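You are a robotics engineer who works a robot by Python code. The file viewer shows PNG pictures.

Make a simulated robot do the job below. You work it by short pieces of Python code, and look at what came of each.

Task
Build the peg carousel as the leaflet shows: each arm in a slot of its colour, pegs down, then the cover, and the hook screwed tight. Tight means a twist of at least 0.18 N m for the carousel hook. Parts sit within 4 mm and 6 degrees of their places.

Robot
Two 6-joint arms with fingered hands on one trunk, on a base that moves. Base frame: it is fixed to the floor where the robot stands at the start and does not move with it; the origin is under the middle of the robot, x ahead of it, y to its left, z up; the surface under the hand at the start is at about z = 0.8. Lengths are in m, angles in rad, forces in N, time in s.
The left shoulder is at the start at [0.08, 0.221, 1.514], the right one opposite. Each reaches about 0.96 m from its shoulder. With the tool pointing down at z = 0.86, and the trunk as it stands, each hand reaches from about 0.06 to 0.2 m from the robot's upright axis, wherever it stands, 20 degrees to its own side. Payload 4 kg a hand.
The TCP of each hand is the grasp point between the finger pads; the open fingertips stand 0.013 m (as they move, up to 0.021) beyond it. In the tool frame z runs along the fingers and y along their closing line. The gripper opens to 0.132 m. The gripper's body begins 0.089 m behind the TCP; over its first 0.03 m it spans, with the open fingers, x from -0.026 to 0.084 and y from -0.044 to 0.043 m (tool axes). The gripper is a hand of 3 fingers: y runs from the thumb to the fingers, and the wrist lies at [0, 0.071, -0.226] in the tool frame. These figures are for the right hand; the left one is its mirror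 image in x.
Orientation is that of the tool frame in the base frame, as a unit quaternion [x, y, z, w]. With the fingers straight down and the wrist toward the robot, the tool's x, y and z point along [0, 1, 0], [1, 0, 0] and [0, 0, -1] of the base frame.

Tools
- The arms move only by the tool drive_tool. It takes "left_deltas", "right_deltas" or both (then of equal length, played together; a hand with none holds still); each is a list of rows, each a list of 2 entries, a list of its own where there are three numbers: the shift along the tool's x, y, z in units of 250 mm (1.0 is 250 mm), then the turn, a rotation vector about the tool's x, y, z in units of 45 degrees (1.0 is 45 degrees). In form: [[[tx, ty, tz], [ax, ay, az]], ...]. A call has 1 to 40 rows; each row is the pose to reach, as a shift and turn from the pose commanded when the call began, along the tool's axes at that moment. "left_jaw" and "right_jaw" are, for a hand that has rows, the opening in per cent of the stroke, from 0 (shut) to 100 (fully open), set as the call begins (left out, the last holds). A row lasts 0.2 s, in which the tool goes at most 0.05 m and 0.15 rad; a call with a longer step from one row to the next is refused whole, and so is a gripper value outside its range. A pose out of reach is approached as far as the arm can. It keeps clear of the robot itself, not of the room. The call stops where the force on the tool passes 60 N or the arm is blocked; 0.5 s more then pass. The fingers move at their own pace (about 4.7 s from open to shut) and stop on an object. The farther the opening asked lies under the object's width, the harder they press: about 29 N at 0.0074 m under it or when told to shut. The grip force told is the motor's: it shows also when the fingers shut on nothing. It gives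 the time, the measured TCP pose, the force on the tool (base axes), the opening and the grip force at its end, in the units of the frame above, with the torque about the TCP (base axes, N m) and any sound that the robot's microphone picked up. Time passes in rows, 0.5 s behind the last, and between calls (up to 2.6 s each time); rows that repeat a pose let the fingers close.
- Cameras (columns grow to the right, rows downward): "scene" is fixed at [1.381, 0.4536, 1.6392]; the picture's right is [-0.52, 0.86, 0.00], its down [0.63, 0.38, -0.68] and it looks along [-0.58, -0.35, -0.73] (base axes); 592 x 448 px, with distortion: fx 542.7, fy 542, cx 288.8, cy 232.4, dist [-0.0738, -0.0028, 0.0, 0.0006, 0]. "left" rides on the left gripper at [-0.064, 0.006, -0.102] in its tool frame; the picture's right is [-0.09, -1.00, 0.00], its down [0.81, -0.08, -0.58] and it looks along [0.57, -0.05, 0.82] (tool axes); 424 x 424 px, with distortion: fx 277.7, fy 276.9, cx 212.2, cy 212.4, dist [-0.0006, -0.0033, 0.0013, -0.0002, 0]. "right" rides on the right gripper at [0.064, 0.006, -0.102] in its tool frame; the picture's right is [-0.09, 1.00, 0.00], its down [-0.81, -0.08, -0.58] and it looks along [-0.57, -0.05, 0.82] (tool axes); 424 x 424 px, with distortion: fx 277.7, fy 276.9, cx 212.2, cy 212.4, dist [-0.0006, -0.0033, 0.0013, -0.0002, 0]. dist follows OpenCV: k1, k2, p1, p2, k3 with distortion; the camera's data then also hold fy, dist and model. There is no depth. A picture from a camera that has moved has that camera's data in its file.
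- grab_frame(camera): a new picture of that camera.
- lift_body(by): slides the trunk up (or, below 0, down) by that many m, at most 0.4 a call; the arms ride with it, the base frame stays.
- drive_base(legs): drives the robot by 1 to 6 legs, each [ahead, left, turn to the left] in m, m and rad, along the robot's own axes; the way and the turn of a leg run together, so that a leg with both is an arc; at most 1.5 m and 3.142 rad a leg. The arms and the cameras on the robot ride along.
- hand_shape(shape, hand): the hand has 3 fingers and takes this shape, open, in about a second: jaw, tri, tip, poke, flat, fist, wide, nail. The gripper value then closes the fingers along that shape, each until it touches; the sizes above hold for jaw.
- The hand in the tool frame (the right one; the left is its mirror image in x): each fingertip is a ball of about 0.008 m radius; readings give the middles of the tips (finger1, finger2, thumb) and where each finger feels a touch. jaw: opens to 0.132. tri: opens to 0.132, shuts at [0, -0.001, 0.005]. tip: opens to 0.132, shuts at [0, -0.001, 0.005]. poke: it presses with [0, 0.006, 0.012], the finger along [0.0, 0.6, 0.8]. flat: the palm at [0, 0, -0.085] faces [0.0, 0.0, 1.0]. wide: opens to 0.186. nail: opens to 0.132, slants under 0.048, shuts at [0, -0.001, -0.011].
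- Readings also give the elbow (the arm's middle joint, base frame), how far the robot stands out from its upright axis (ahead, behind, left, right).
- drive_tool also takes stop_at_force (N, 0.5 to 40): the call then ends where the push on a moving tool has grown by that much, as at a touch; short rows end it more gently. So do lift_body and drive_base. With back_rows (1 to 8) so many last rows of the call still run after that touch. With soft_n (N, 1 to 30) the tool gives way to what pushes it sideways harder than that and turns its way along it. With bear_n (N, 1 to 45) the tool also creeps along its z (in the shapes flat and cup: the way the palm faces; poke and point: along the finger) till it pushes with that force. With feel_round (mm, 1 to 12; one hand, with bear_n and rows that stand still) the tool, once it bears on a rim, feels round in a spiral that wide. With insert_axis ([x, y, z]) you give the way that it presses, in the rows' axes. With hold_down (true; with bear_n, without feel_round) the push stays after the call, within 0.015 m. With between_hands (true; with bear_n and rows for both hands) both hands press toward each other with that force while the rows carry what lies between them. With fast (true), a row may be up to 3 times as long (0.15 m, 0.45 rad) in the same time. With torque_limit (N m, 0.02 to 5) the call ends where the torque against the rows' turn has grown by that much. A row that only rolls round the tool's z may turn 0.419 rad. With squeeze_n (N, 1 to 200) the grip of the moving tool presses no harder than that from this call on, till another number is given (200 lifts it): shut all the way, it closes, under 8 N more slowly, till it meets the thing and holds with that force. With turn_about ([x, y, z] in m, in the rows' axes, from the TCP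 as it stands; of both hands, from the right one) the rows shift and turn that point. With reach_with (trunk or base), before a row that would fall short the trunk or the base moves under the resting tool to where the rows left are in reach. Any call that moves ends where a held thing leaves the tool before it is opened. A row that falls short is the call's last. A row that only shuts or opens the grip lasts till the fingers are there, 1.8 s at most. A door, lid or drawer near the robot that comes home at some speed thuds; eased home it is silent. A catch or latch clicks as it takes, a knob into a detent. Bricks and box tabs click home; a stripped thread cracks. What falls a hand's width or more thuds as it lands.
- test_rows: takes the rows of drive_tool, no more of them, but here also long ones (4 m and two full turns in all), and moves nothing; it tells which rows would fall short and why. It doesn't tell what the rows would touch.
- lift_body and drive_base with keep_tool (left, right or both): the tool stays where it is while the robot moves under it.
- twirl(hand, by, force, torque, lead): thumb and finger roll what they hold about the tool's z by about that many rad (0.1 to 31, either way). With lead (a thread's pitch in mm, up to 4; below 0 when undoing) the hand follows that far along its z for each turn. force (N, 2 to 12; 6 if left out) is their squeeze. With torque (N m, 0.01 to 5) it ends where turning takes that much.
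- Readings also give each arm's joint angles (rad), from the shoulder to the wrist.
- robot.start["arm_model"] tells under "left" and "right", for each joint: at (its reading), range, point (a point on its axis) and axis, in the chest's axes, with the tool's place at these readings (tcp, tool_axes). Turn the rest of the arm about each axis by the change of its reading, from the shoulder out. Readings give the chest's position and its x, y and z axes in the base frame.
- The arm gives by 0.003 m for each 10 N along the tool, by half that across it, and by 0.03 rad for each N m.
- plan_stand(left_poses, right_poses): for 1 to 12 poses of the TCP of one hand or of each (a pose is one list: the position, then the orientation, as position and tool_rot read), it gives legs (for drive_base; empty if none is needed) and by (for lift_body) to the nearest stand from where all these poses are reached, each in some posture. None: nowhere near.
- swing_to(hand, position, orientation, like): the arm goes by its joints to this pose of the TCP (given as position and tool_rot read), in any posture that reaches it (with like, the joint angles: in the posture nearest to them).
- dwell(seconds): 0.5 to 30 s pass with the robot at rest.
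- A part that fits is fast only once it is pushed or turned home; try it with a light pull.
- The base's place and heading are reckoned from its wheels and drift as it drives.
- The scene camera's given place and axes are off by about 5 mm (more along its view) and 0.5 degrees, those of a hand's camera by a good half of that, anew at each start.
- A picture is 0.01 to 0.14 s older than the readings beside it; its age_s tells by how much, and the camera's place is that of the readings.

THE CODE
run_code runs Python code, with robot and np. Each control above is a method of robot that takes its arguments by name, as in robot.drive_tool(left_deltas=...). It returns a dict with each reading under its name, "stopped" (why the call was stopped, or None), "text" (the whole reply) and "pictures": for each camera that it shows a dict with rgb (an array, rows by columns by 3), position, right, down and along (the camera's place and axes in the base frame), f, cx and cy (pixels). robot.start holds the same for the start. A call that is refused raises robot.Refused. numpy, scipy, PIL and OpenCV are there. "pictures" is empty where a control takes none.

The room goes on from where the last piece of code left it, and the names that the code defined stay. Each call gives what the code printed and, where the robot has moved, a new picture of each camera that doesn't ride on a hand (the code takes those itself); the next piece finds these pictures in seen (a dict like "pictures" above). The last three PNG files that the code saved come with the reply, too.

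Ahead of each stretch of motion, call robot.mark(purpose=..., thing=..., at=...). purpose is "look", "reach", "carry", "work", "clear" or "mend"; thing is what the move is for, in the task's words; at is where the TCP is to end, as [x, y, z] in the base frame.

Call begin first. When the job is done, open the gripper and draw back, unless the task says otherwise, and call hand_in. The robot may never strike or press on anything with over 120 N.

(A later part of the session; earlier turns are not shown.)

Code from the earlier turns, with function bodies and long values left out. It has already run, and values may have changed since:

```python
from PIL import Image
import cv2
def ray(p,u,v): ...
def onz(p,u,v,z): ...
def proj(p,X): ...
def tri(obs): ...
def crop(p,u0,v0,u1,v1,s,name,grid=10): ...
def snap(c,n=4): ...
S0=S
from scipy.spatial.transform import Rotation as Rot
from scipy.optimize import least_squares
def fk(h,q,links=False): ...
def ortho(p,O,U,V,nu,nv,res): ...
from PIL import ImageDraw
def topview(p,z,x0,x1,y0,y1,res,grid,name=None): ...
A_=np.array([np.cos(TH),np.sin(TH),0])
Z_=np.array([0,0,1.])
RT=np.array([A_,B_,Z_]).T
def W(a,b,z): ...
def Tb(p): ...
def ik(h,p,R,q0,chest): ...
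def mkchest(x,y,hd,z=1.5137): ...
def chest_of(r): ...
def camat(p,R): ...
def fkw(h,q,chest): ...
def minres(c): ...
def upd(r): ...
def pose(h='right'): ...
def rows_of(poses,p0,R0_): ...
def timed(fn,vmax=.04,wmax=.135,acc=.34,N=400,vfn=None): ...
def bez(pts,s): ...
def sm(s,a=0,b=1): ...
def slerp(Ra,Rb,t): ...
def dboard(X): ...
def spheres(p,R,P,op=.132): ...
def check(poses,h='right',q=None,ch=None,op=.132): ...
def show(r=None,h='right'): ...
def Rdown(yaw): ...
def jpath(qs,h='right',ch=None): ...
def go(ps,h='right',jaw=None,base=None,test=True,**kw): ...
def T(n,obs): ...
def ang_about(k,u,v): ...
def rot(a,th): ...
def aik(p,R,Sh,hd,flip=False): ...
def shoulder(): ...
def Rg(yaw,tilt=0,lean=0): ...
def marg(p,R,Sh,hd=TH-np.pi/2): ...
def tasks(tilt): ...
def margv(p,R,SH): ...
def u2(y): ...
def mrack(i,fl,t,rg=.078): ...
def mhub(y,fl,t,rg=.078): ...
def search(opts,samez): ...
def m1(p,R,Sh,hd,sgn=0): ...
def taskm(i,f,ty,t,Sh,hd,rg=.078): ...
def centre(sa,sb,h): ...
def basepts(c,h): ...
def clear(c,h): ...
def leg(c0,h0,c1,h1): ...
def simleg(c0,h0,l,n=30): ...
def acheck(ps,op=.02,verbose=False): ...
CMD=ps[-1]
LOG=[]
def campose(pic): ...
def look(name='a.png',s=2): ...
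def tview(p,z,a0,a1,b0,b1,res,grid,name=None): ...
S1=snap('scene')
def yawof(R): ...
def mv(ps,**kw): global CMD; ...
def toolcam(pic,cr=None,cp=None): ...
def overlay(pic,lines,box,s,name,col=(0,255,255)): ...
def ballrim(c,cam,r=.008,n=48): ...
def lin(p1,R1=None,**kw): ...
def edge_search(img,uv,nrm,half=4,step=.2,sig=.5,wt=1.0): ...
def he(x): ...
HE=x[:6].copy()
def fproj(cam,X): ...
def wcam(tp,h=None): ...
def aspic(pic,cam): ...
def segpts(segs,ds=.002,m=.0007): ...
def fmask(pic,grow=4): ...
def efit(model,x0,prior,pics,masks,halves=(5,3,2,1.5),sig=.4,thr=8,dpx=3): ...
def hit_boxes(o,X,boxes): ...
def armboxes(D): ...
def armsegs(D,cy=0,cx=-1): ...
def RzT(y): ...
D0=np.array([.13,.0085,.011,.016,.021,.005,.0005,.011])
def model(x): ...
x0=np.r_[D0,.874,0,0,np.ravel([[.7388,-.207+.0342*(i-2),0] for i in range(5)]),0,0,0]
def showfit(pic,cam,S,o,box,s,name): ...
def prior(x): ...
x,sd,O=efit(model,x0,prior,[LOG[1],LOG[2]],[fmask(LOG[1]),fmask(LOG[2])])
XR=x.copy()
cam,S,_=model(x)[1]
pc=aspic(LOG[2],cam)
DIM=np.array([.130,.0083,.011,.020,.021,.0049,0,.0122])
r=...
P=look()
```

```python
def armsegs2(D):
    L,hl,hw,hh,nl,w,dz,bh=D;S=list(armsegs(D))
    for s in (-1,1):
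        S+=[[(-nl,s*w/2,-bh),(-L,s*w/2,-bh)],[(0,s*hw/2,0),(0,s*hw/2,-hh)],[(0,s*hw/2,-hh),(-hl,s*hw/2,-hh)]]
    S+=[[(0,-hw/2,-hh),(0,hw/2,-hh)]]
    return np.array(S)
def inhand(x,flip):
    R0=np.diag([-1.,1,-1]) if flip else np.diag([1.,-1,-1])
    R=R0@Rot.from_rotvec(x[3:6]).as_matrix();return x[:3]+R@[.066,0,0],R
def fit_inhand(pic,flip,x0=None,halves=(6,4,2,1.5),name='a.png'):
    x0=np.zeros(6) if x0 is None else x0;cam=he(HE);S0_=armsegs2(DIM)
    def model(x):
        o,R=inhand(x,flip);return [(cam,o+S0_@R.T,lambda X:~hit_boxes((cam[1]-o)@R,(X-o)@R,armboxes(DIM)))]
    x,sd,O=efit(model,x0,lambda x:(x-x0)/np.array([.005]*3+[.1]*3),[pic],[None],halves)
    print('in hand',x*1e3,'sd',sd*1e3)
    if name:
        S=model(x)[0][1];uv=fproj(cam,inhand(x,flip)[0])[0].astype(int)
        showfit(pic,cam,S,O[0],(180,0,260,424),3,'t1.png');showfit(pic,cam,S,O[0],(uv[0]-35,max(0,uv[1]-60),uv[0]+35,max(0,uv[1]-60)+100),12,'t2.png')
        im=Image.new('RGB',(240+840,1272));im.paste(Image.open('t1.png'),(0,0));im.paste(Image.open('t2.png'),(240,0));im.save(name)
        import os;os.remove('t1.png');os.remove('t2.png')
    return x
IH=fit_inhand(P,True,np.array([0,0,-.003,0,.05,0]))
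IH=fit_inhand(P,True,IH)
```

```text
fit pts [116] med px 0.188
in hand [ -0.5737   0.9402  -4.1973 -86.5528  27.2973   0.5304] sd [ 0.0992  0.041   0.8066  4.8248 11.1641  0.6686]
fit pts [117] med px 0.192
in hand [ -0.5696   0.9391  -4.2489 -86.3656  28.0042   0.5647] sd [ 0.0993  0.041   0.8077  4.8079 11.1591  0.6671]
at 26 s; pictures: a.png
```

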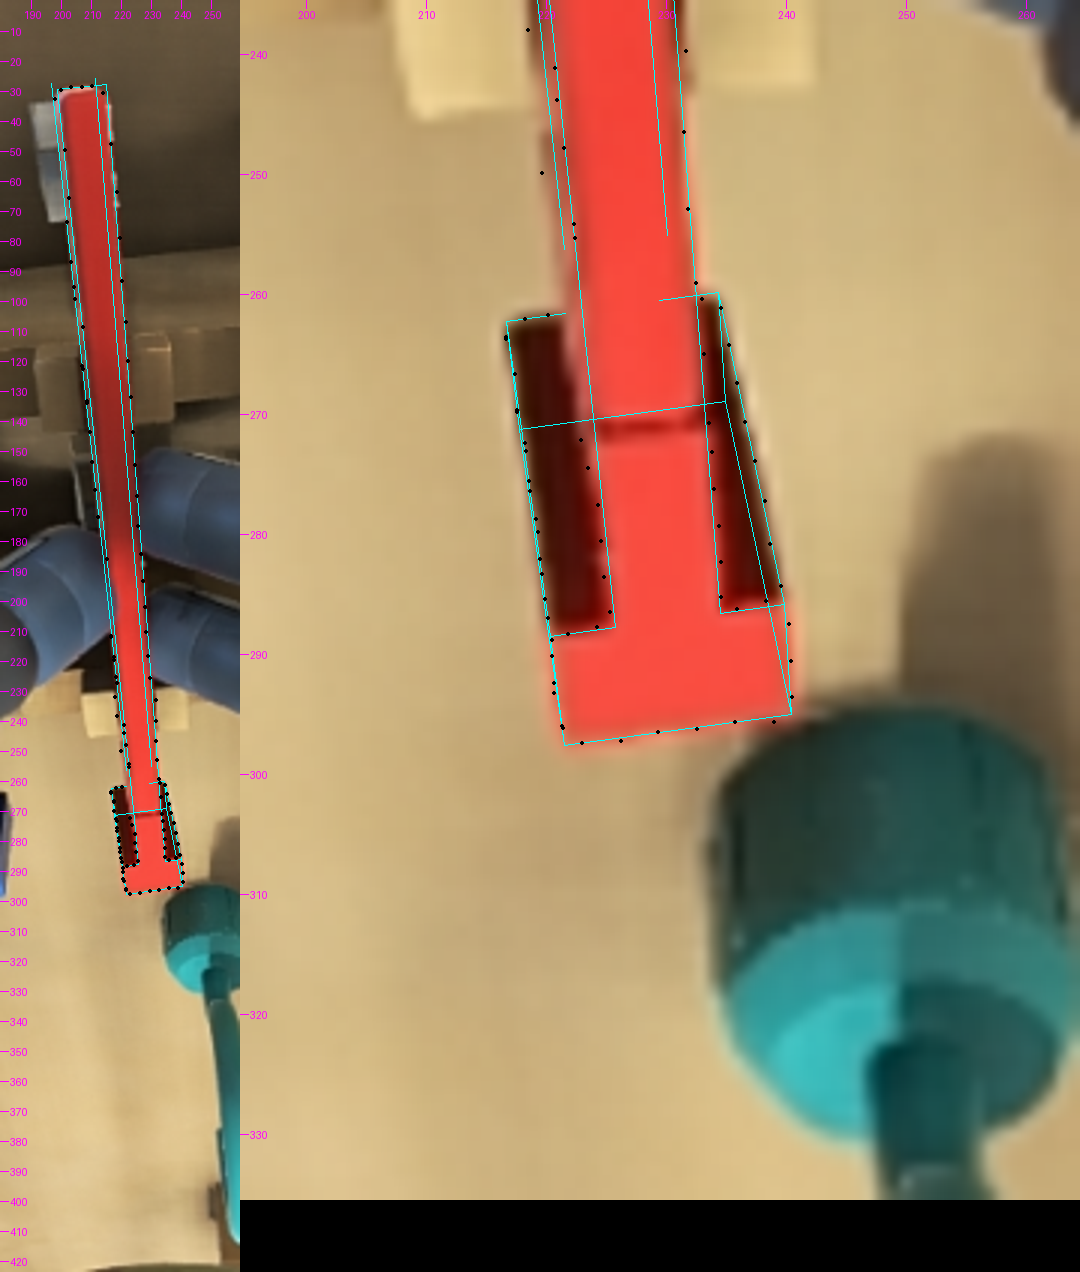

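```python
T8=np.tan(np.pi/8)
def hubsegs(D,skip=()):
    Ro,Ri,Rc,g,pw,H=D;S=[]
    for k in range(8):
        F=[] if k in skip else [[(Rc,-pw,0),(Rc,pw,0)]]
        for s in (-1,1):
            F+=[[(Ro,s*g,0),(Ro,s*Ro*T8,0)],[(Ri,s*pw,0),(Ri,s*Ri*T8,0)],[(Ro,s*g,-H),(Ro,s*Ro*T8,-H)]]
            if k not in skip: F+=[[(Ro,s*g,0),(Ri,s*g,0)],[(Ri,s*pw,0),(Rc,s*pw,0)],[(Ro,s*g,0),(Ro,s*g,-H)]]
        F+=[[(Ro,Ro*T8,0),(Ri,Ri*T8,0)],[(Ro,Ro*T8,0),(Ro,Ro*T8,-H)]]
        S.append(np.array(F)@rot(Z_,k*np.pi/4).T)
    return np.concatenate(S)
NH=np.array([[np.cos(k*np.pi/4),np.sin(k*np.pi/4),0] for k in range(8)]+[[0,0,1],[0,0,-1]])
def hit_hub(o,X,D):
    c=np.r_[[D[0]]*8,0,D[5]];d=(X-o)@NH.T;e=c-NH@o
    with np.errstate(divide='ignore',invalid='ignore'): t=e/d
    tn=np.where(d<0,t,-9).max(1);tf=np.minimum(np.where(d>0,t,9).min(1),1);return tf-tn>.002
def hubpose(x): return W(*x[:3]),RT@Rot.from_rotvec(x[3:6]).as_matrix()
def model(x):
    o,R=hubpose(x);cam=wcam(LOG[0]['cmd']);D=x[6:]
    return [(cam,o+hubsegs(D)@R.T,lambda X:~hit_hub((cam[1]-o)@R,(X-o)@R,D))]
pc=aspic(LOG[0],wcam(LOG[0]['cmd']));c=Tb(onz(pc,205.3,169.3,.895));print(c)
x0=np.r_[c,0,0,0,.0385,.0328,.023,.0033,.0062,.02]
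x,sd,O=efit(model,x0,lambda x:(x-x0)/np.array([.01,.01,.0001,.01,.01,.05]+[.003]*6),[LOG[0]],[None],(3,2,1.5));print(x*1e3,sd*1e3)
cam,S,_=model(x)[0];showfit(LOG[0],cam,S,O[0],(152,98,262,214),9,'a.png');XH=x.copy()
o,R=hubpose(x);showfit(LOG[1],wcam(LOG[1]['cmd']),S,None,(220,345,320,424),10,'b.png')
pc1=aspic(LOG[1],wcam((LOG[1]['cmd'][0],LOG[1]['cmd'][1]@Rot.from_rotvec(XR[-3:]).as_matrix())))
```

```text
[ 1.0637 -0.1644  0.895 ]
fit pts [263] med px 0.246
[1063.3713 -164.6468  895.0002    1.2824    0.909    -3.637    38.8596   32.6574   23.4758    2.8874    5.9376   26.1065] [0.0726 0.0725 0.1    4.9703 5.3229 2.1051 0.0684 0.1004 0.1233 0.1106 0.1163 0.7179]
at 26 s; pictures: a.png, b.png
```

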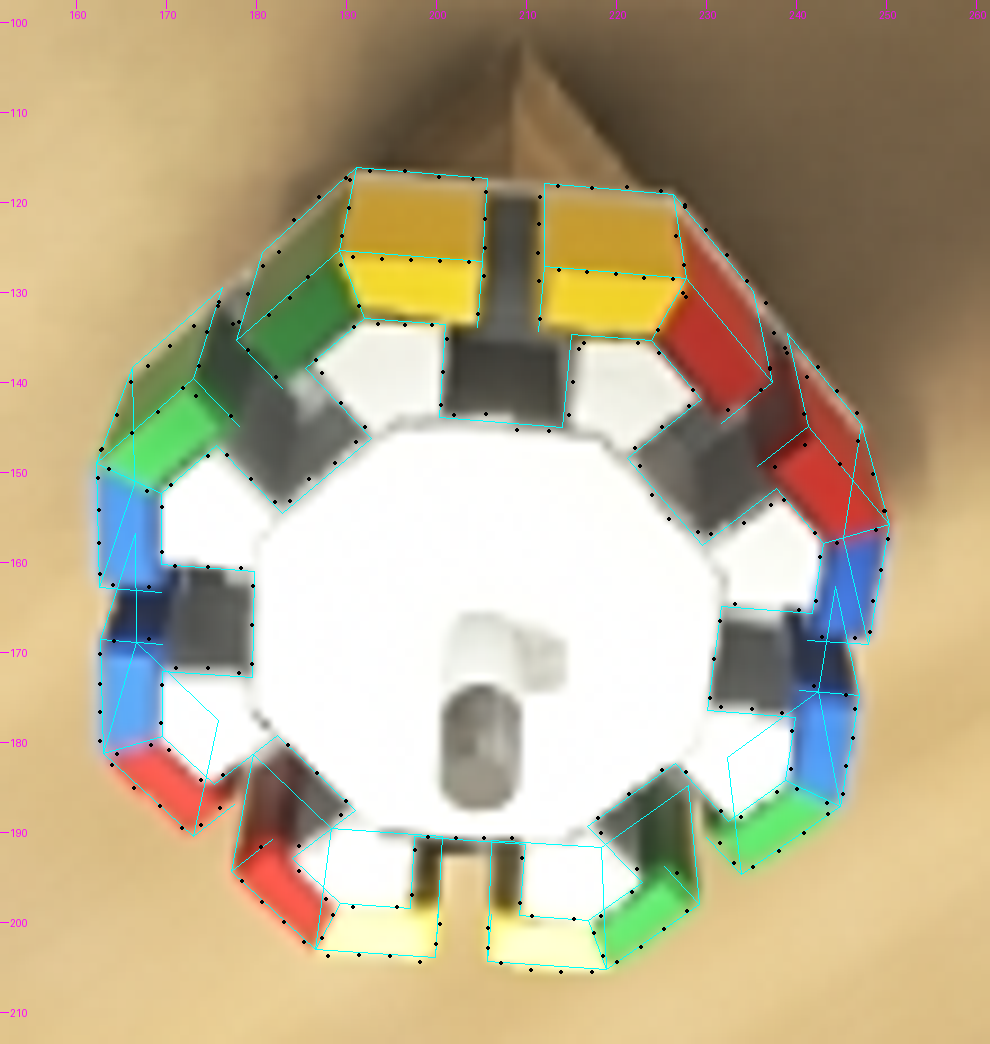

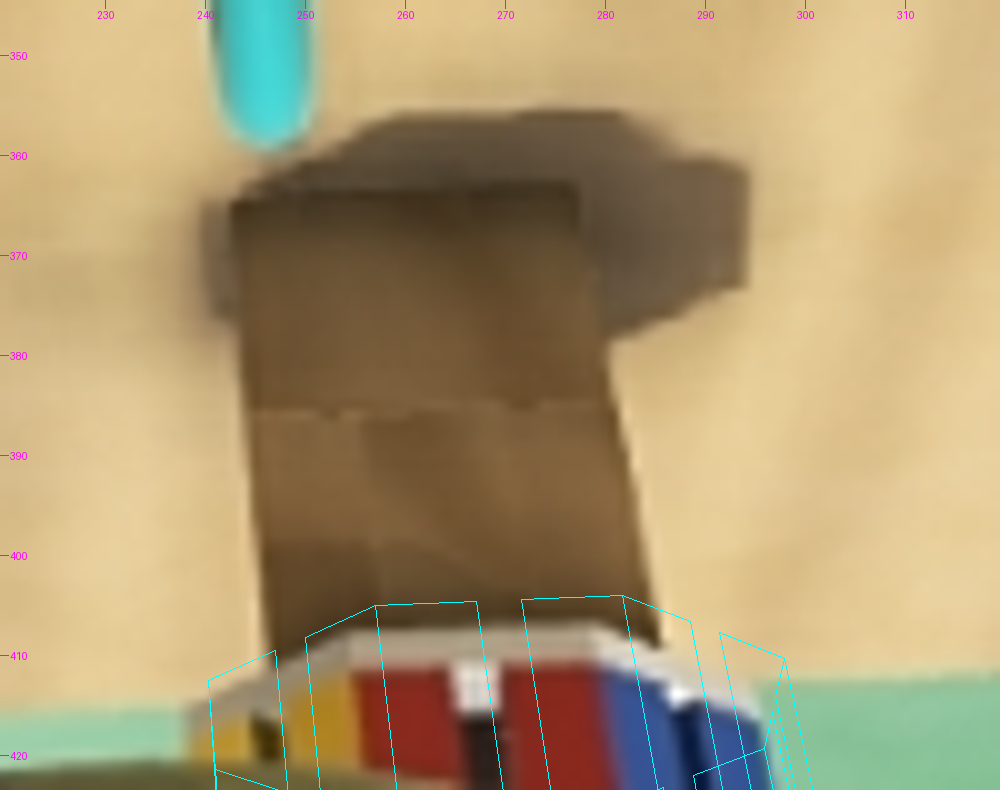

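```python
HP=np.array([1.0624,-.1657,.898,0,0,-.005]);HD=np.array([.0383,.0322,.0232,.0029,.0059,.025]);RHEAD=.0236
def slotpose(k,h,hp=None):
    o,R=hubpose(HP if hp is None else hp);Rk=R@rot(Z_,k*np.pi/4)
    return o+Rk@[RHEAD,0,h],Rk@rot(Z_,np.pi)
def toolfor(ap,ih,flip):
    o,R=inhand(ih,flip);Rt=ap[1]@R.T;return ap[0]-Rt@o,Rt
def spline(pts,rad=.03):
    "polyline with rounded corners, by arc length"
    pts=[np.array(p,float) for p in pts];out=[pts[0]]
    rads=rad if np.ndim(rad) else [rad]*(len(pts)-2)
    for i in range(1,len(pts)-1):
        a=pts[i-1]-pts[i];b=pts[i+1]-pts[i];la=np.linalg.norm(a);lb=np.linalg.norm(b)
        ra=min(rads[i-1],la*(.999 if i==1 else .5));rb=min(rads[i-1],lb*(.999 if i==len(pts)-2 else .5))
        out+=[bez([pts[i]+a/la*ra,pts[i],pts[i]+b/lb*rb],t) for t in np.linspace(0,1,15)]
    out=np.array(out+[pts[-1]]);C=np.r_[0,np.cumsum(np.linalg.norm(np.diff(out,axis=0),axis=1))];C/=C[-1]
    return lambda s:np.array([np.interp(s,C,out[:,i]) for i in range(3)])
tp=toolfor(slotpose(4,.032),IH,True);print(Tb(tp[0]))
p0,Ra=CMD;sp=spline([p0,p0+[0,0,.115],np.r_[tp[0][:2],.988],tp[0]],[.05,.04])
ps=timed(lambda s:(sp(s),slerp(Ra,tp[1],sm(s,.05,.6))),vmax=.035,acc=.25)
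c=acheck(ps,.01,True);print(c);assert c['margin']>0.02
robot.mark(purpose='carry',thing='red arm',at=toolfor(slotpose(4,0),IH,True)[0].tolist())
r=mv(ps);print(r['right_joint angles'],r['chest position'],r['right_fingertips'],r.get('right_touch'))
P=look('b.png');IH2=fit_inhand(P,True,IH,(3,2,1.5))
```

```text
[ 0.9723 -0.1658  0.9257]
[ 0.672 -0.206  0.882] [ 1.61  0.25  0.    1.09  0.65 -0.96  1.98] 0.653 0.175
[ 0.672 -0.206  0.899] [ 1.61  0.23  0.    1.17  0.63 -1.01  2.02] 0.64 0.17
[ 0.672 -0.206  0.925] [ 1.61  0.21  0.    1.27  0.6  -1.08  2.08] 0.623 0.163
[ 0.675 -0.206  0.959] [ 1.6   0.19  0.    1.39  0.56 -1.17  2.15] 0.599 0.158
[ 0.696 -0.203  0.984] [ 1.57  0.15  0.    1.53  0.52 -1.25  2.24] 0.571 0.149
[ 0.73  -0.199  0.988] [ 1.52  0.08  0.    1.62  0.48 -1.27  2.31] 0.549 0.14
[ 0.764 -0.194  0.988] [ 1.46  0.02  0.    1.7   0.45 -1.27  2.37] 0.531 0.135
[ 0.798 -0.189  0.988] [ 1.4  -0.04  0.    1.77  0.41 -1.26  2.44] 0.514 0.136
[ 0.832 -0.185  0.988] [ 1.33 -0.1   0.    1.83  0.37 -1.24  2.51] 0.498 0.14
[ 0.866 -0.18   0.988] [ 1.25 -0.16  0.    1.89  0.34 -1.22  2.59] 0.483 0.145
[ 0.9   -0.176  0.988] [ 1.17 -0.21  0.    1.94  0.29 -1.18  2.67] 0.469 0.149
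[ 0.934 -0.171  0.988] [ 1.07 -0.26  0.    1.98  0.24 -1.15  2.78] 0.458 0.154
[ 0.965 -0.167  0.976] [ 0.97 -0.29  0.    1.97  0.18 -1.09  2.87] 0.46 0.157
[ 0.972 -0.166  0.951] [ 0.94 -0.3   0.    1.9   0.17 -1.02  2.89] 0.479 0.158
[ 0.972 -0.166  0.934] [ 0.94 -0.29  0.    1.85  0.18 -0.97  2.88] 0.493 0.16
[ 0.972 -0.166  0.926] [ 0.94 -0.29  0.    1.82  0.18 -0.94  2.88] 0.5 0.161
{'n': 16, 'board': 0.135, 'margin': 0.11, 'D': 0.653, 'dq': 0.14, 'q': array([ 0.94, -0.29,  0.  ,  1.82,  0.18, -0.94,  2.88])}
t 30.4 stop None | tab [ 0.9745 -0.1641  0.9291] yaw 179.6 z [ 0.026  0.083 -0.996] F [-0.6, -0.4, 0.4] T [0.01, -0.03, 0.01] open 0.0015 grip 19.8
[0.956, -0.304, 0.0, 1.836, 0.194, -0.941, 2.85] [1.0022, 0.6532, 1.5795] [[0.0116, 0.0081, 0.0047], [-0.0117, 0.0083, 0.0052], [-0.0001, -0.0079, 0.0028]] [[0.0116, 0.0033, 0.0046], [-0.0117, 0.0026, 0.004], [-0.0002, -0.0019, 0.0029]]
# 4 read-cmd [2.1701 1.7341 3.4283] [3.1215 2.2885 0.4672] | cam-cmd [-0.2631  1.9365  2.3509] [ 2.5927  4.1363 -2.3845]
fit pts [117] med px 0.282
in hand [ -0.7009   0.7257  -2.3841 -45.8908  -1.3468  -4.3843] sd [ 0.0875  0.0364  0.8885  5.9442 13.408   0.7004]
at 30 s; pictures: scene, b.png, a.png
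```

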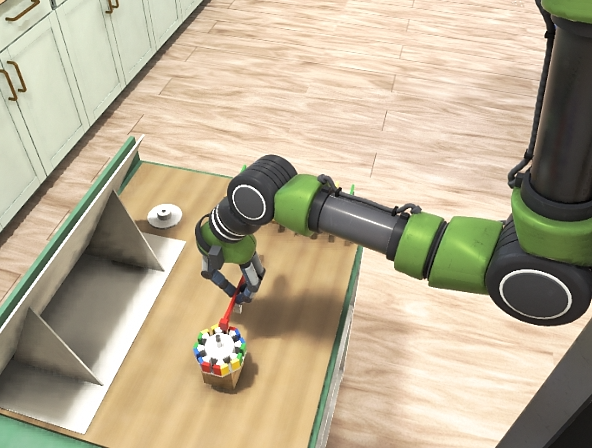

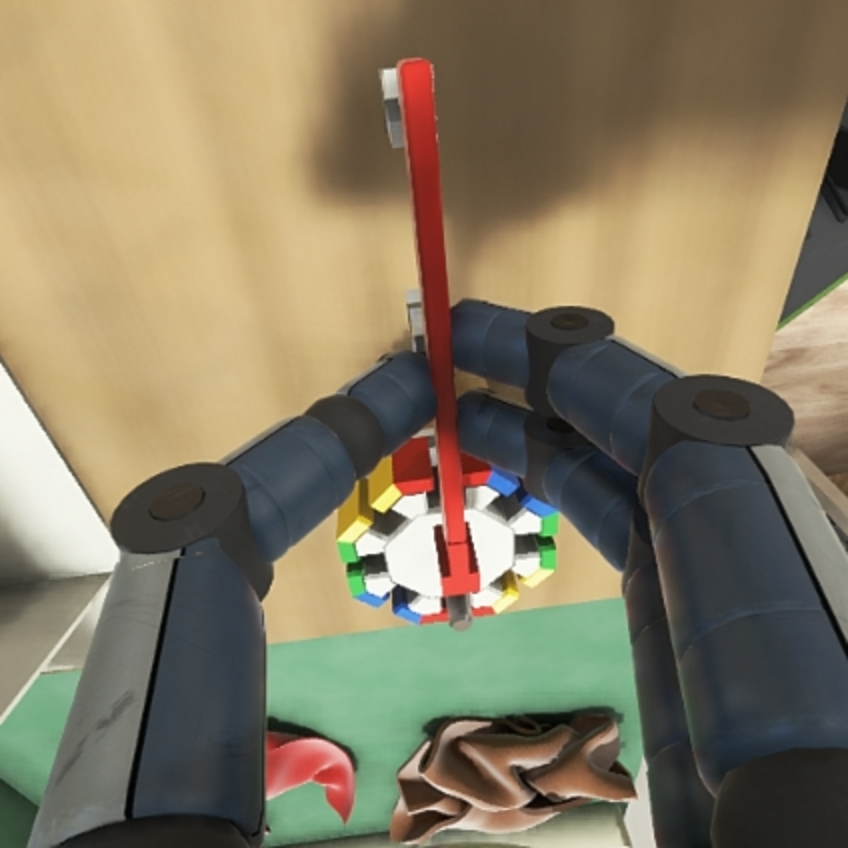

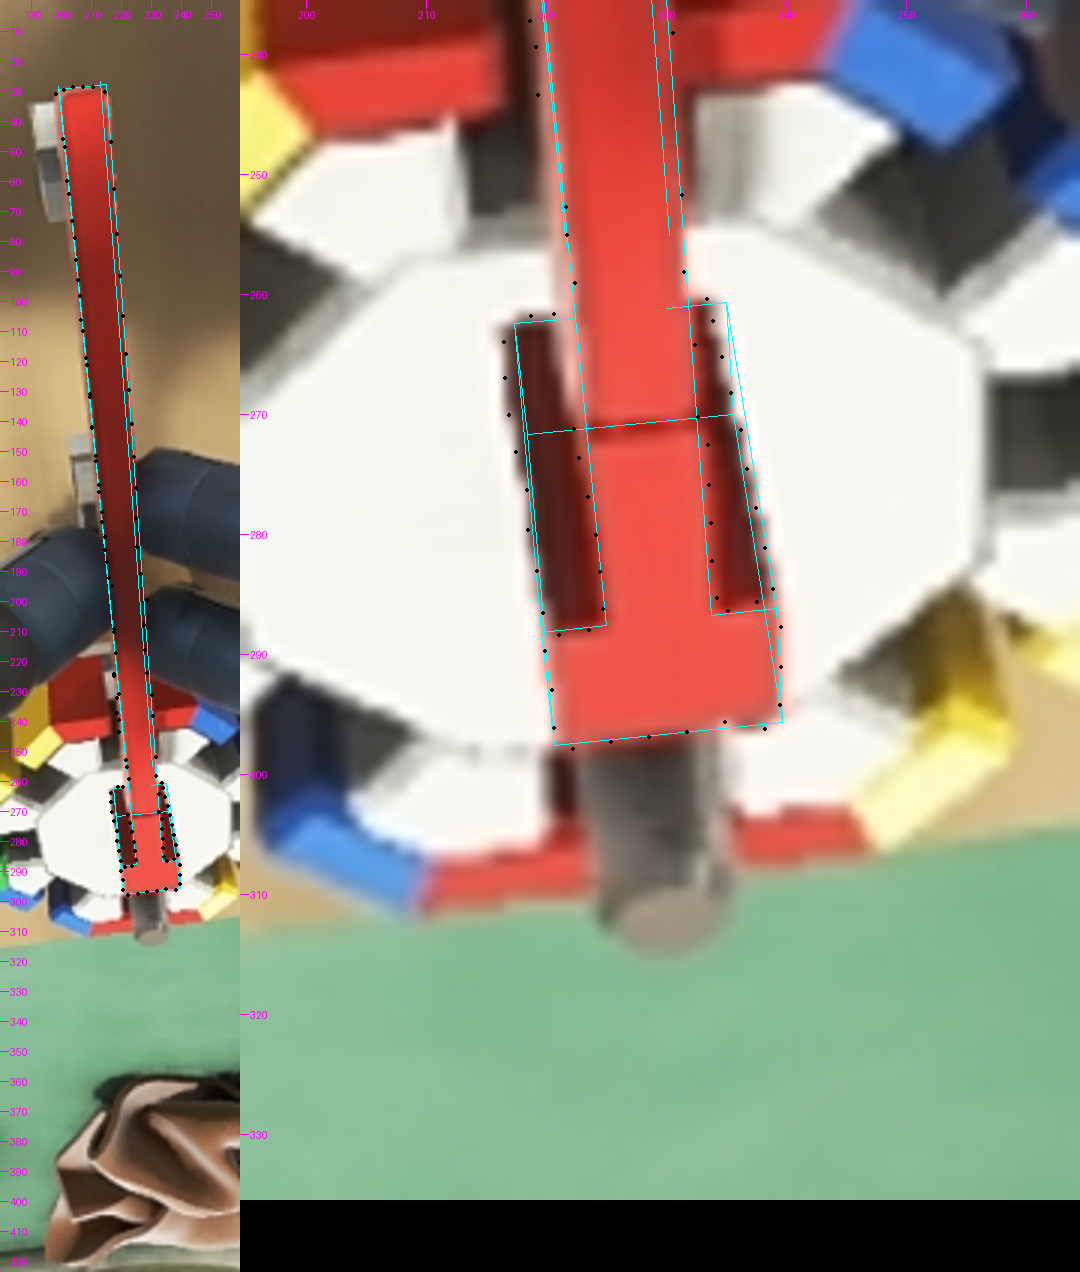

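```python
def armmask(ih,flip,grow=3):
    o,R=inhand(ih,flip);m=np.zeros((424,424),np.uint8);cam=he(HE)
    for lo,hi in armboxes(DIM):
        C=np.array([[x,y,z] for x in (lo[0],hi[0]) for y in (lo[1],hi[1]) for z in (lo[2],hi[2])])
        cv2.fillConvexPoly(m,cv2.convexHull(fproj(cam,o+C@R.T).round().astype(np.int32)),1)
    return cv2.dilate(m,np.ones((2*grow+1,)*2,np.uint8))>0
def dpose(tp,d): return tp[0]+RT@d[:3],tp[1]@Rot.from_rotvec(d[3:6]).as_matrix()
BOLT=[((-.0055,-.0055,0),(.0055,.0055,.033))]
def hubview(cam,hp,D,skip=()):
    o,R=hubpose(hp);oc=(cam[1]-o)@R
    def vis(X):
        Xl=(X-o)@R;h=hit_hub(oc,Xl,D)|hit_boxes(oc,Xl,BOLT)
        for k in skip:
            Rk=rot(Z_,k*np.pi/4);h|=hit_boxes(oc@Rk,Xl@Rk,[((.038,-.004,-.021),(.155,.004,.001))])
        return ~h
    return cam,o+hubsegs(D,skip)@R.T,vis
V=[LOG[0],LOG[4]]
def model(x): return [hubview(wcam(dpose(v['cmd'],x[12+6*j:18+6*j])),x[:6],x[6:12]) for j,v in enumerate(V)]
x0=np.r_[HP,HD,np.zeros(12)];sg=np.array([.01]*3+[.01,.01,.05]+[.003]*6+([.0007]*3+[.003]*3)*2)
x,sd,O=efit(model,x0,lambda x:(x-x0)/sg,V,[None,fmask(P)|armmask(IH,True)],(4,3,2,1.5));print(x.reshape(-1,6)*1e3,sd.reshape(-1,6)*1e3)
cam,S,_=model(x)[1];showfit(P,cam,S,O[1],(160,205,290,325),9,'a.png');XH=x.copy()
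tpc=dpose(CMD,x[18:24]);sp_=slotpose(4,0,x[:6])
for ih in (IH,IH2):
    o,R=inhand(ih,True);ow=tpc[0]+tpc[1]@o;Rw=tpc[1]@R
    print('head bottom in slot frame',sp_[1].T@(ow+Rw@[0,0,-.02]-sp_[0])*1e3,Rot.from_matrix(sp_[1].T@Rw).as_rotvec()*1e3)
S2=snap('scene',8);crop(S2,185,270,275,385,10,'b.png')
```

```text
fit pts [261, 187] med px 0.227
[[1062.2389 -165.7735  896.74      1.2354   -1.9546   -3.8671]
 [  38.6068   32.4397   23.0305    3.0679    6.3284   26.4721]
 [  -0.6545   -0.5881   -0.0204    0.7056    0.145    -0.8568]
 [   0.6988    0.5917    0.0265    0.2326    1.4596    0.379 ]] [[3.5327 1.6413 2.064  3.2557 3.7174 2.7419]
 [0.4229 0.3606 0.2695 0.0994 0.1104 0.7141]
 [3.4338 1.6218 0.6816 2.9472 2.7341 2.6374]
 [3.5947 1.6206 0.6769 2.7049 3.4736 2.5127]]
head bottom in slot frame [ 0.8599  0.691  13.2312] [-1.4625  3.4387 -1.3916]
head bottom in slot frame [ 1.5999  1.0355 13.2956] [ 39.0461 -25.7272  -7.0843]
at 30 s; pictures: a.png, b.png
```

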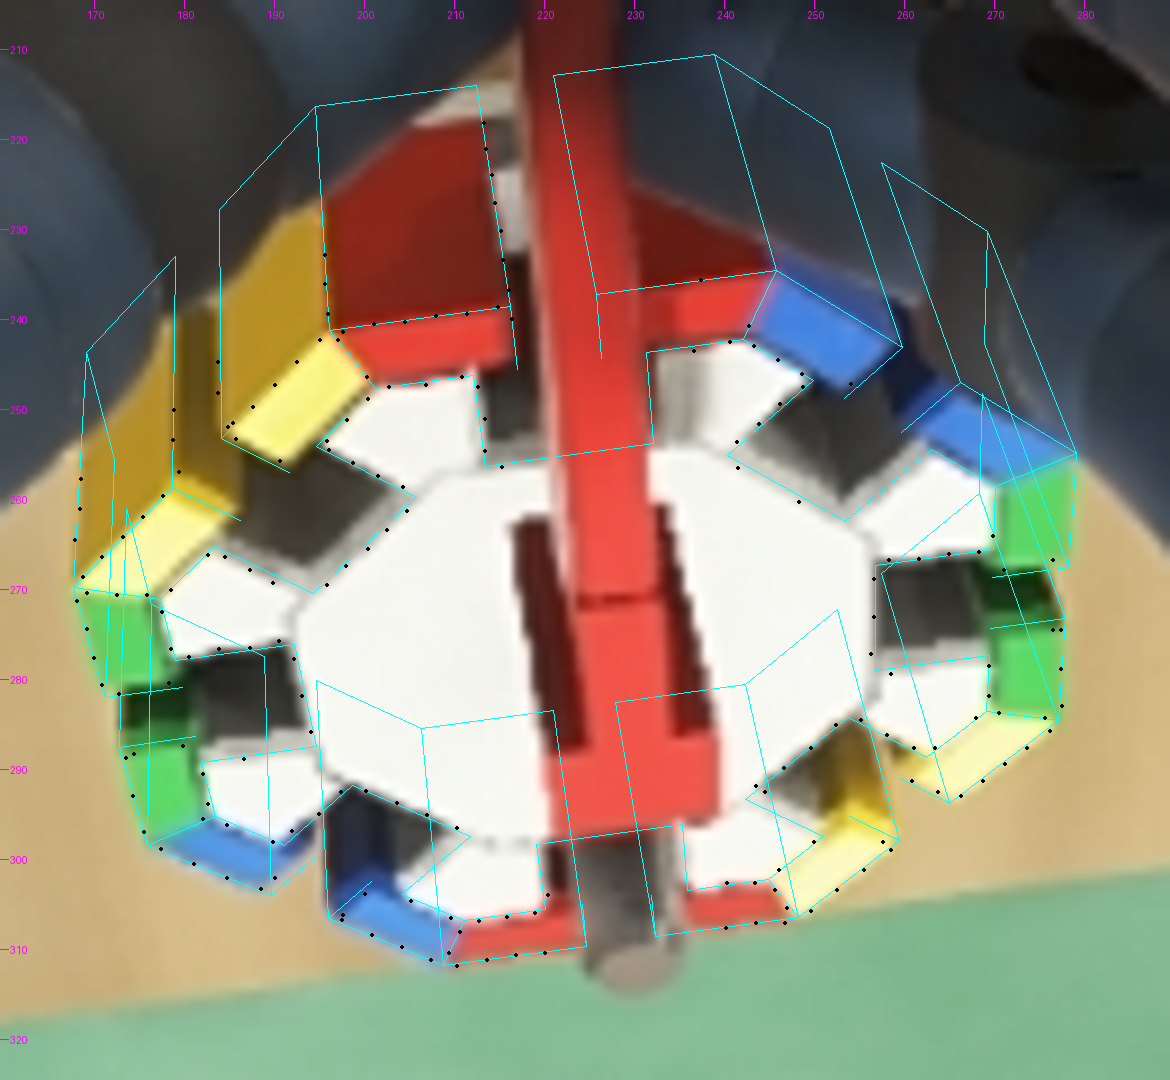

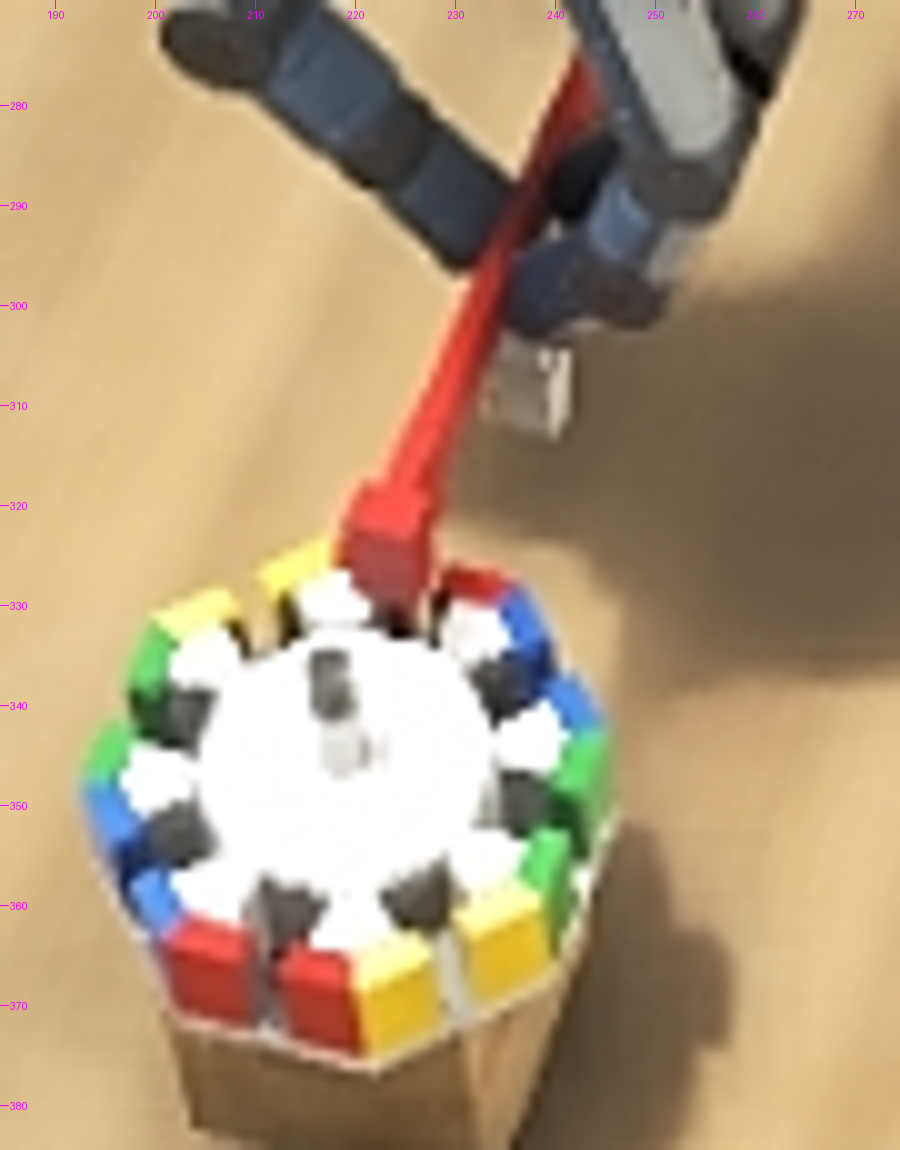

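```python
_fp=fproj
def fproj(cam,X):
    if len(cam)==2: return _fp(cam,X)
    M,cp,_=cam;Xc=(np.atleast_2d(X)-cp)@M;x=Xc[:,0]/Xc[:,2];y=Xc[:,1]/Xc[:,2];r2=x*x+y*y;g=1-.0738*r2-.0028*r2*r2;p2=.0006
    return np.stack([(x*g+p2*(r2+2*x*x))*542.7+288.8,(y*g+2*p2*x*y)*542+232.4],-1)
SM=Rot.from_matrix(np.array([S0['right'],S0['down'],S0['along']]).T).as_matrix()
HP=XH[:6].copy();HD=XH[6:12].copy();HD[5]=.026
def model(x): return [hubview((SM,S0['position']+x,0),HP,HD)]
x0=W(.014,.003,0);x,sd,O=efit(model,x0,lambda x:(x-x0)/.02,[S1],[None],(3,2,1.5),dpx=1.5);print(x*1e3,sd*1e3)
SC=(SM,S0['position']+x,0)
o,R=inhand(IH,True);ow=tpc[0]+tpc[1]@o;Rw=tpc[1]@R
AS=ow+armsegs2(DIM)@Rw.T
showfit(S2,SC,np.concatenate([model(x)[0][1],AS]),None,(190,295,250,380),14,'a.png')
dray=ow-wcam(tpc)[1];dray/=np.linalg.norm(dray)
def model(x):
    o=ow+dray*x[0]+Rw[:,1]*x[1];return [(SC,o+armsegs2(DIM*[.3,1,1,1,1,1,1,1])@Rw.T,lambda X:~hit_boxes((SC[1]-o)@Rw,(X-o)@Rw,armboxes(DIM)))]
x,sd,O=efit(model,[0,0],lambda x:x/.005,[S2],[None],(1.5,1.2),dpx=1);print(x*1e3,sd*1e3,Tb(dray))
```

```text
fit pts [269] med px 0.196
[12.5989  8.3633  0.503 ] [0.6279 0.6217 1.4476]
fit pts [48] med px 0.204
[1.5218 0.2774] [0.2772 0.1643] [ 0.8068  0.037  -0.5896]
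at 30 s; pictures: a.png
```

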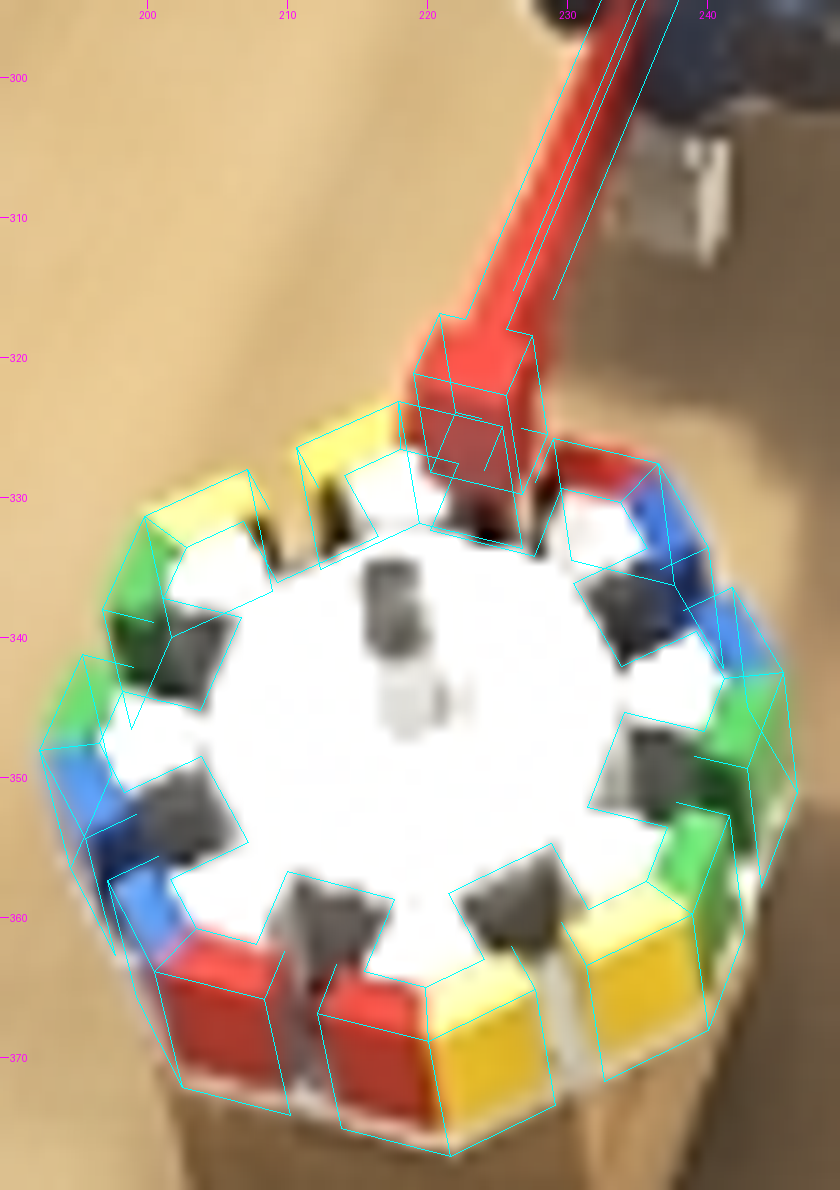

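```python
DIM=np.array([.1311,.0084,.0111,.0202,.0212,.0049,0,.0123])
IH=fit_inhand(LOG[3],True,IH,(2,1.5),None)
def relfit(P,k,ih,flip,skip=(),scene=True,d0=None):
    def model(x): return [hubview(wcam(dpose(P['cmd'],x)),HP,HD,skip)]
    x0=np.zeros(6) if d0 is None else d0
    x,sd,O=efit(model,x0,lambda x:(x-x0)/np.array([.003]*3+[.003]*3),[P],[fmask(P)|armmask(ih,flip)],(5,3,2,1.5))
    tpc=dpose(P['cmd'],x);o,R=inhand(ih,flip);ow=tpc[0]+tpc[1]@o;Rw=tpc[1]@R;so,sR=slotpose(k,0)
    e=sR.T@(ow+Rw@[0,0,-.0202]-so);rv=Rot.from_matrix(sR.T@Rw).as_rotvec()
    print('dpose',x*1e3,'\nhead bottom in slot frame',e*1e3,'rot',rv*1e3)
    cam,S,_=model(x)[0];uv=fproj(cam,ow+Rw@[-.005,0,-.015])[0].astype(int);v0=int(np.clip(uv[1]-50,0,324))
    showfit(P,cam,np.concatenate([S,ow+armsegs(DIM)@Rw.T]),O[0],(uv[0]-65,v0,uv[0]+65,v0+100),9,'a.png')
    if scene:
        Sx=snap('scene',6);dray=ow-cam[1];dray/=np.linalg.norm(dray)
        def m2(y):
            o=ow+dray*y[0]+Rw[:,1]*y[1];return [(SC,o+armsegs2(DIM*[.3,1,1,1,1,1,1,1])@Rw.T,lambda X:~hit_boxes((SC[1]-o)@Rw,(X-o)@Rw,armboxes(DIM)))]
        try:
            y,sd,O=efit(m2,[0,0],lambda y:y/[.005,.0005],[Sx],[None],(1.5,1.2),dpx=1);print('scene: along ray, lateral',y*1e3,sd*1e3,'ray in slot',sR.T@dray)
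        except Exception as ex: print(ex)
        showfit(Sx,SC,ow+armsegs2(DIM)@Rw.T,None,(175,295,265,390),10,'b.png')
    return e,rv,x
sR=slotpose(4,0)[1]
r=mv(lin(CMD[0]+sR@[-.0019,-.0008,-.0100],vmax=.008))
P=look(None);e,rv,dp=relfit(P,4,IH,True)
```

```text
fit pts [112] med px 0.19
in hand [ -1.0414   0.9472  -3.2636 -88.3219  18.03     0.2995] sd [ 0.9717  0.0361  0.7562  4.5637 13.4008  0.6385]
t 31.3 stop None | tab [ 0.9703 -0.1651  0.9169] yaw 179.59 z [ 0.026  0.085 -0.996] F [0.2, -0.7, -0.7] T [0.04, 0.01, 0.0] open 0.0015 grip 20.4
# 5 read-cmd [-0.2074  1.4545  1.233 ] [1.1432 2.0142 0.483 ] | cam-cmd [-1.1868  0.7746  4.056 ] [ 2.3542  2.628  -2.3624]
fit pts [235] med px 0.236
dpose [ 0.0105 -0.1948  0.2473  3.2584 -0.7123  0.9757] 
head bottom in slot frame [-0.9951 -1.0007  3.0822] rot [-6.4346 -8.6154 -2.9526]
fit pts [42] med px 0.191
scene: along ray, lateral [ 0.6922 -0.1539] [0.3463 0.1553] ray in slot [ 0.8069  0.037  -0.5895]
at 31 s; pictures: scene, a.png, b.png
```

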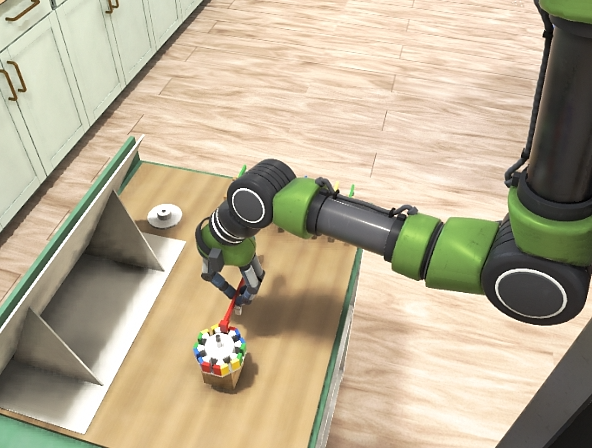

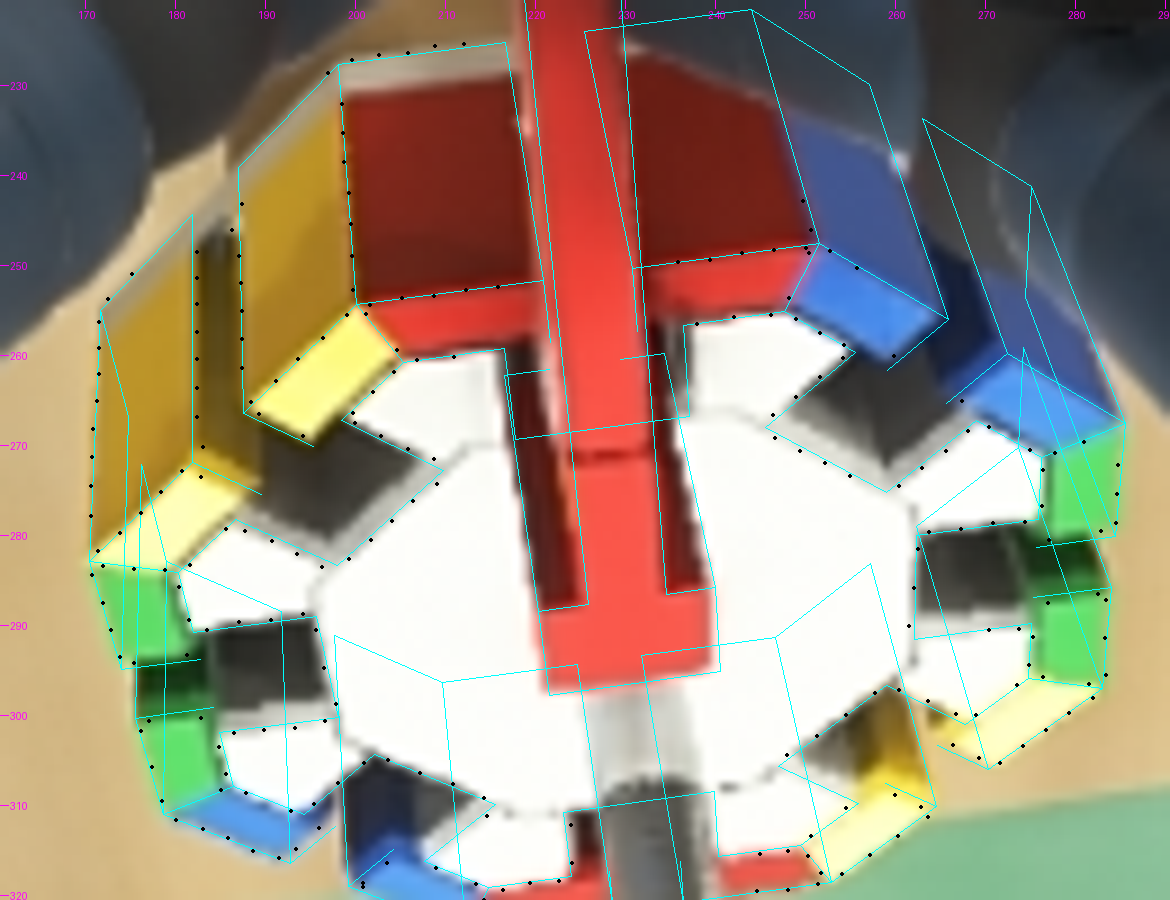

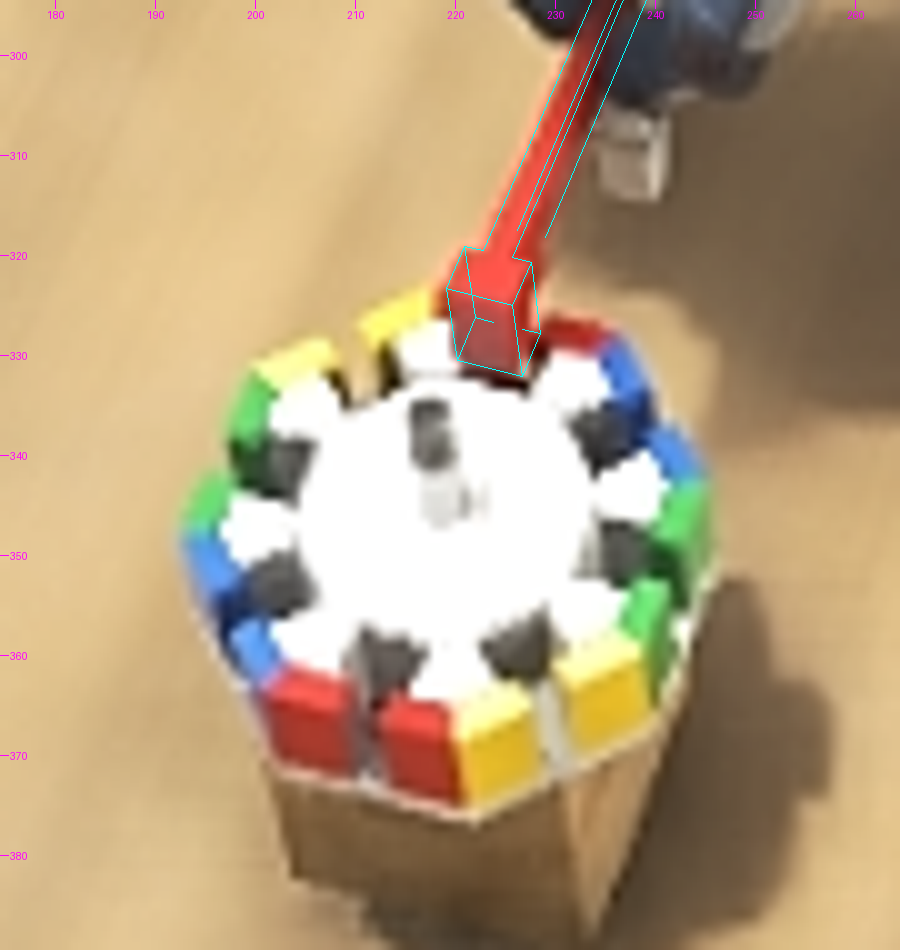

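```python
def insert(k,dx,dy,h,depth=.0205,thr=2.5):
    sR=slotpose(k,0)[1];p0,Ra=CMD
    zs=[h*.3,h*.6,h-.0003,h+.0008,h+.002,h+.004,h+.007,h+.011,h+.015,h+depth-.003,h+depth-.0015,h+depth]
    ps=[(p0+sR@[dx,dy,-z],Ra) for z in zs]
    r=mv(ps,stop_at_force=thr);print(r.get('right_touch'));return r
r=insert(4,.0005,.0009,.0028)
P=look('c.png')
if not r['stopped']:
    IH2=fit_inhand(P,True,IH,(2,1.5),None);e,rv,dp=relfit(P,4,IH,True)
```

```text
t 34.1 stop None | tab [ 0.9707 -0.1632  0.8955] yaw 179.6 z [ 0.026  0.083 -0.996] F [2.4, -0.8, 0.8] T [-0.02, -0.02, 0.02] open 0.0011 grip 20.4
[[0.0125, 0.0027, 0.0042], [-0.0123, 0.0034, 0.0039], [0.0006, -0.002, 0.0045]]
# 6 read-cmd [-0.2979  2.4771  3.1308] [3.1215 2.2885 0.4672] | cam-cmd [-2.2649  2.7154  3.2855] [ 2.3781  5.4013 -5.1069]
fit pts [72] med px 0.266
in hand [  0.1135   0.2809  -2.6501 -83.5278 -14.9484  -5.895 ] sd [ 2.0886  0.0435  1.256  42.3813 21.348   1.1041]
fit pts [326] med px 0.203
dpose [-0.1705  0.8031 -0.0373  4.8104  0.6929 -1.1479] 
head bottom in slot frame [ -0.7014   1.0172 -20.5865] rot [-8.033  -7.3962 -0.7499]
fit pts [37] med px 0.128
scene: along ray, lateral [ 0.7899 -1.0503] [0.3714 0.1691] ray in slot [ 0.8061  0.0378 -0.5905]
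at 34 s; pictures: scene, c.png, a.png, b.png
```

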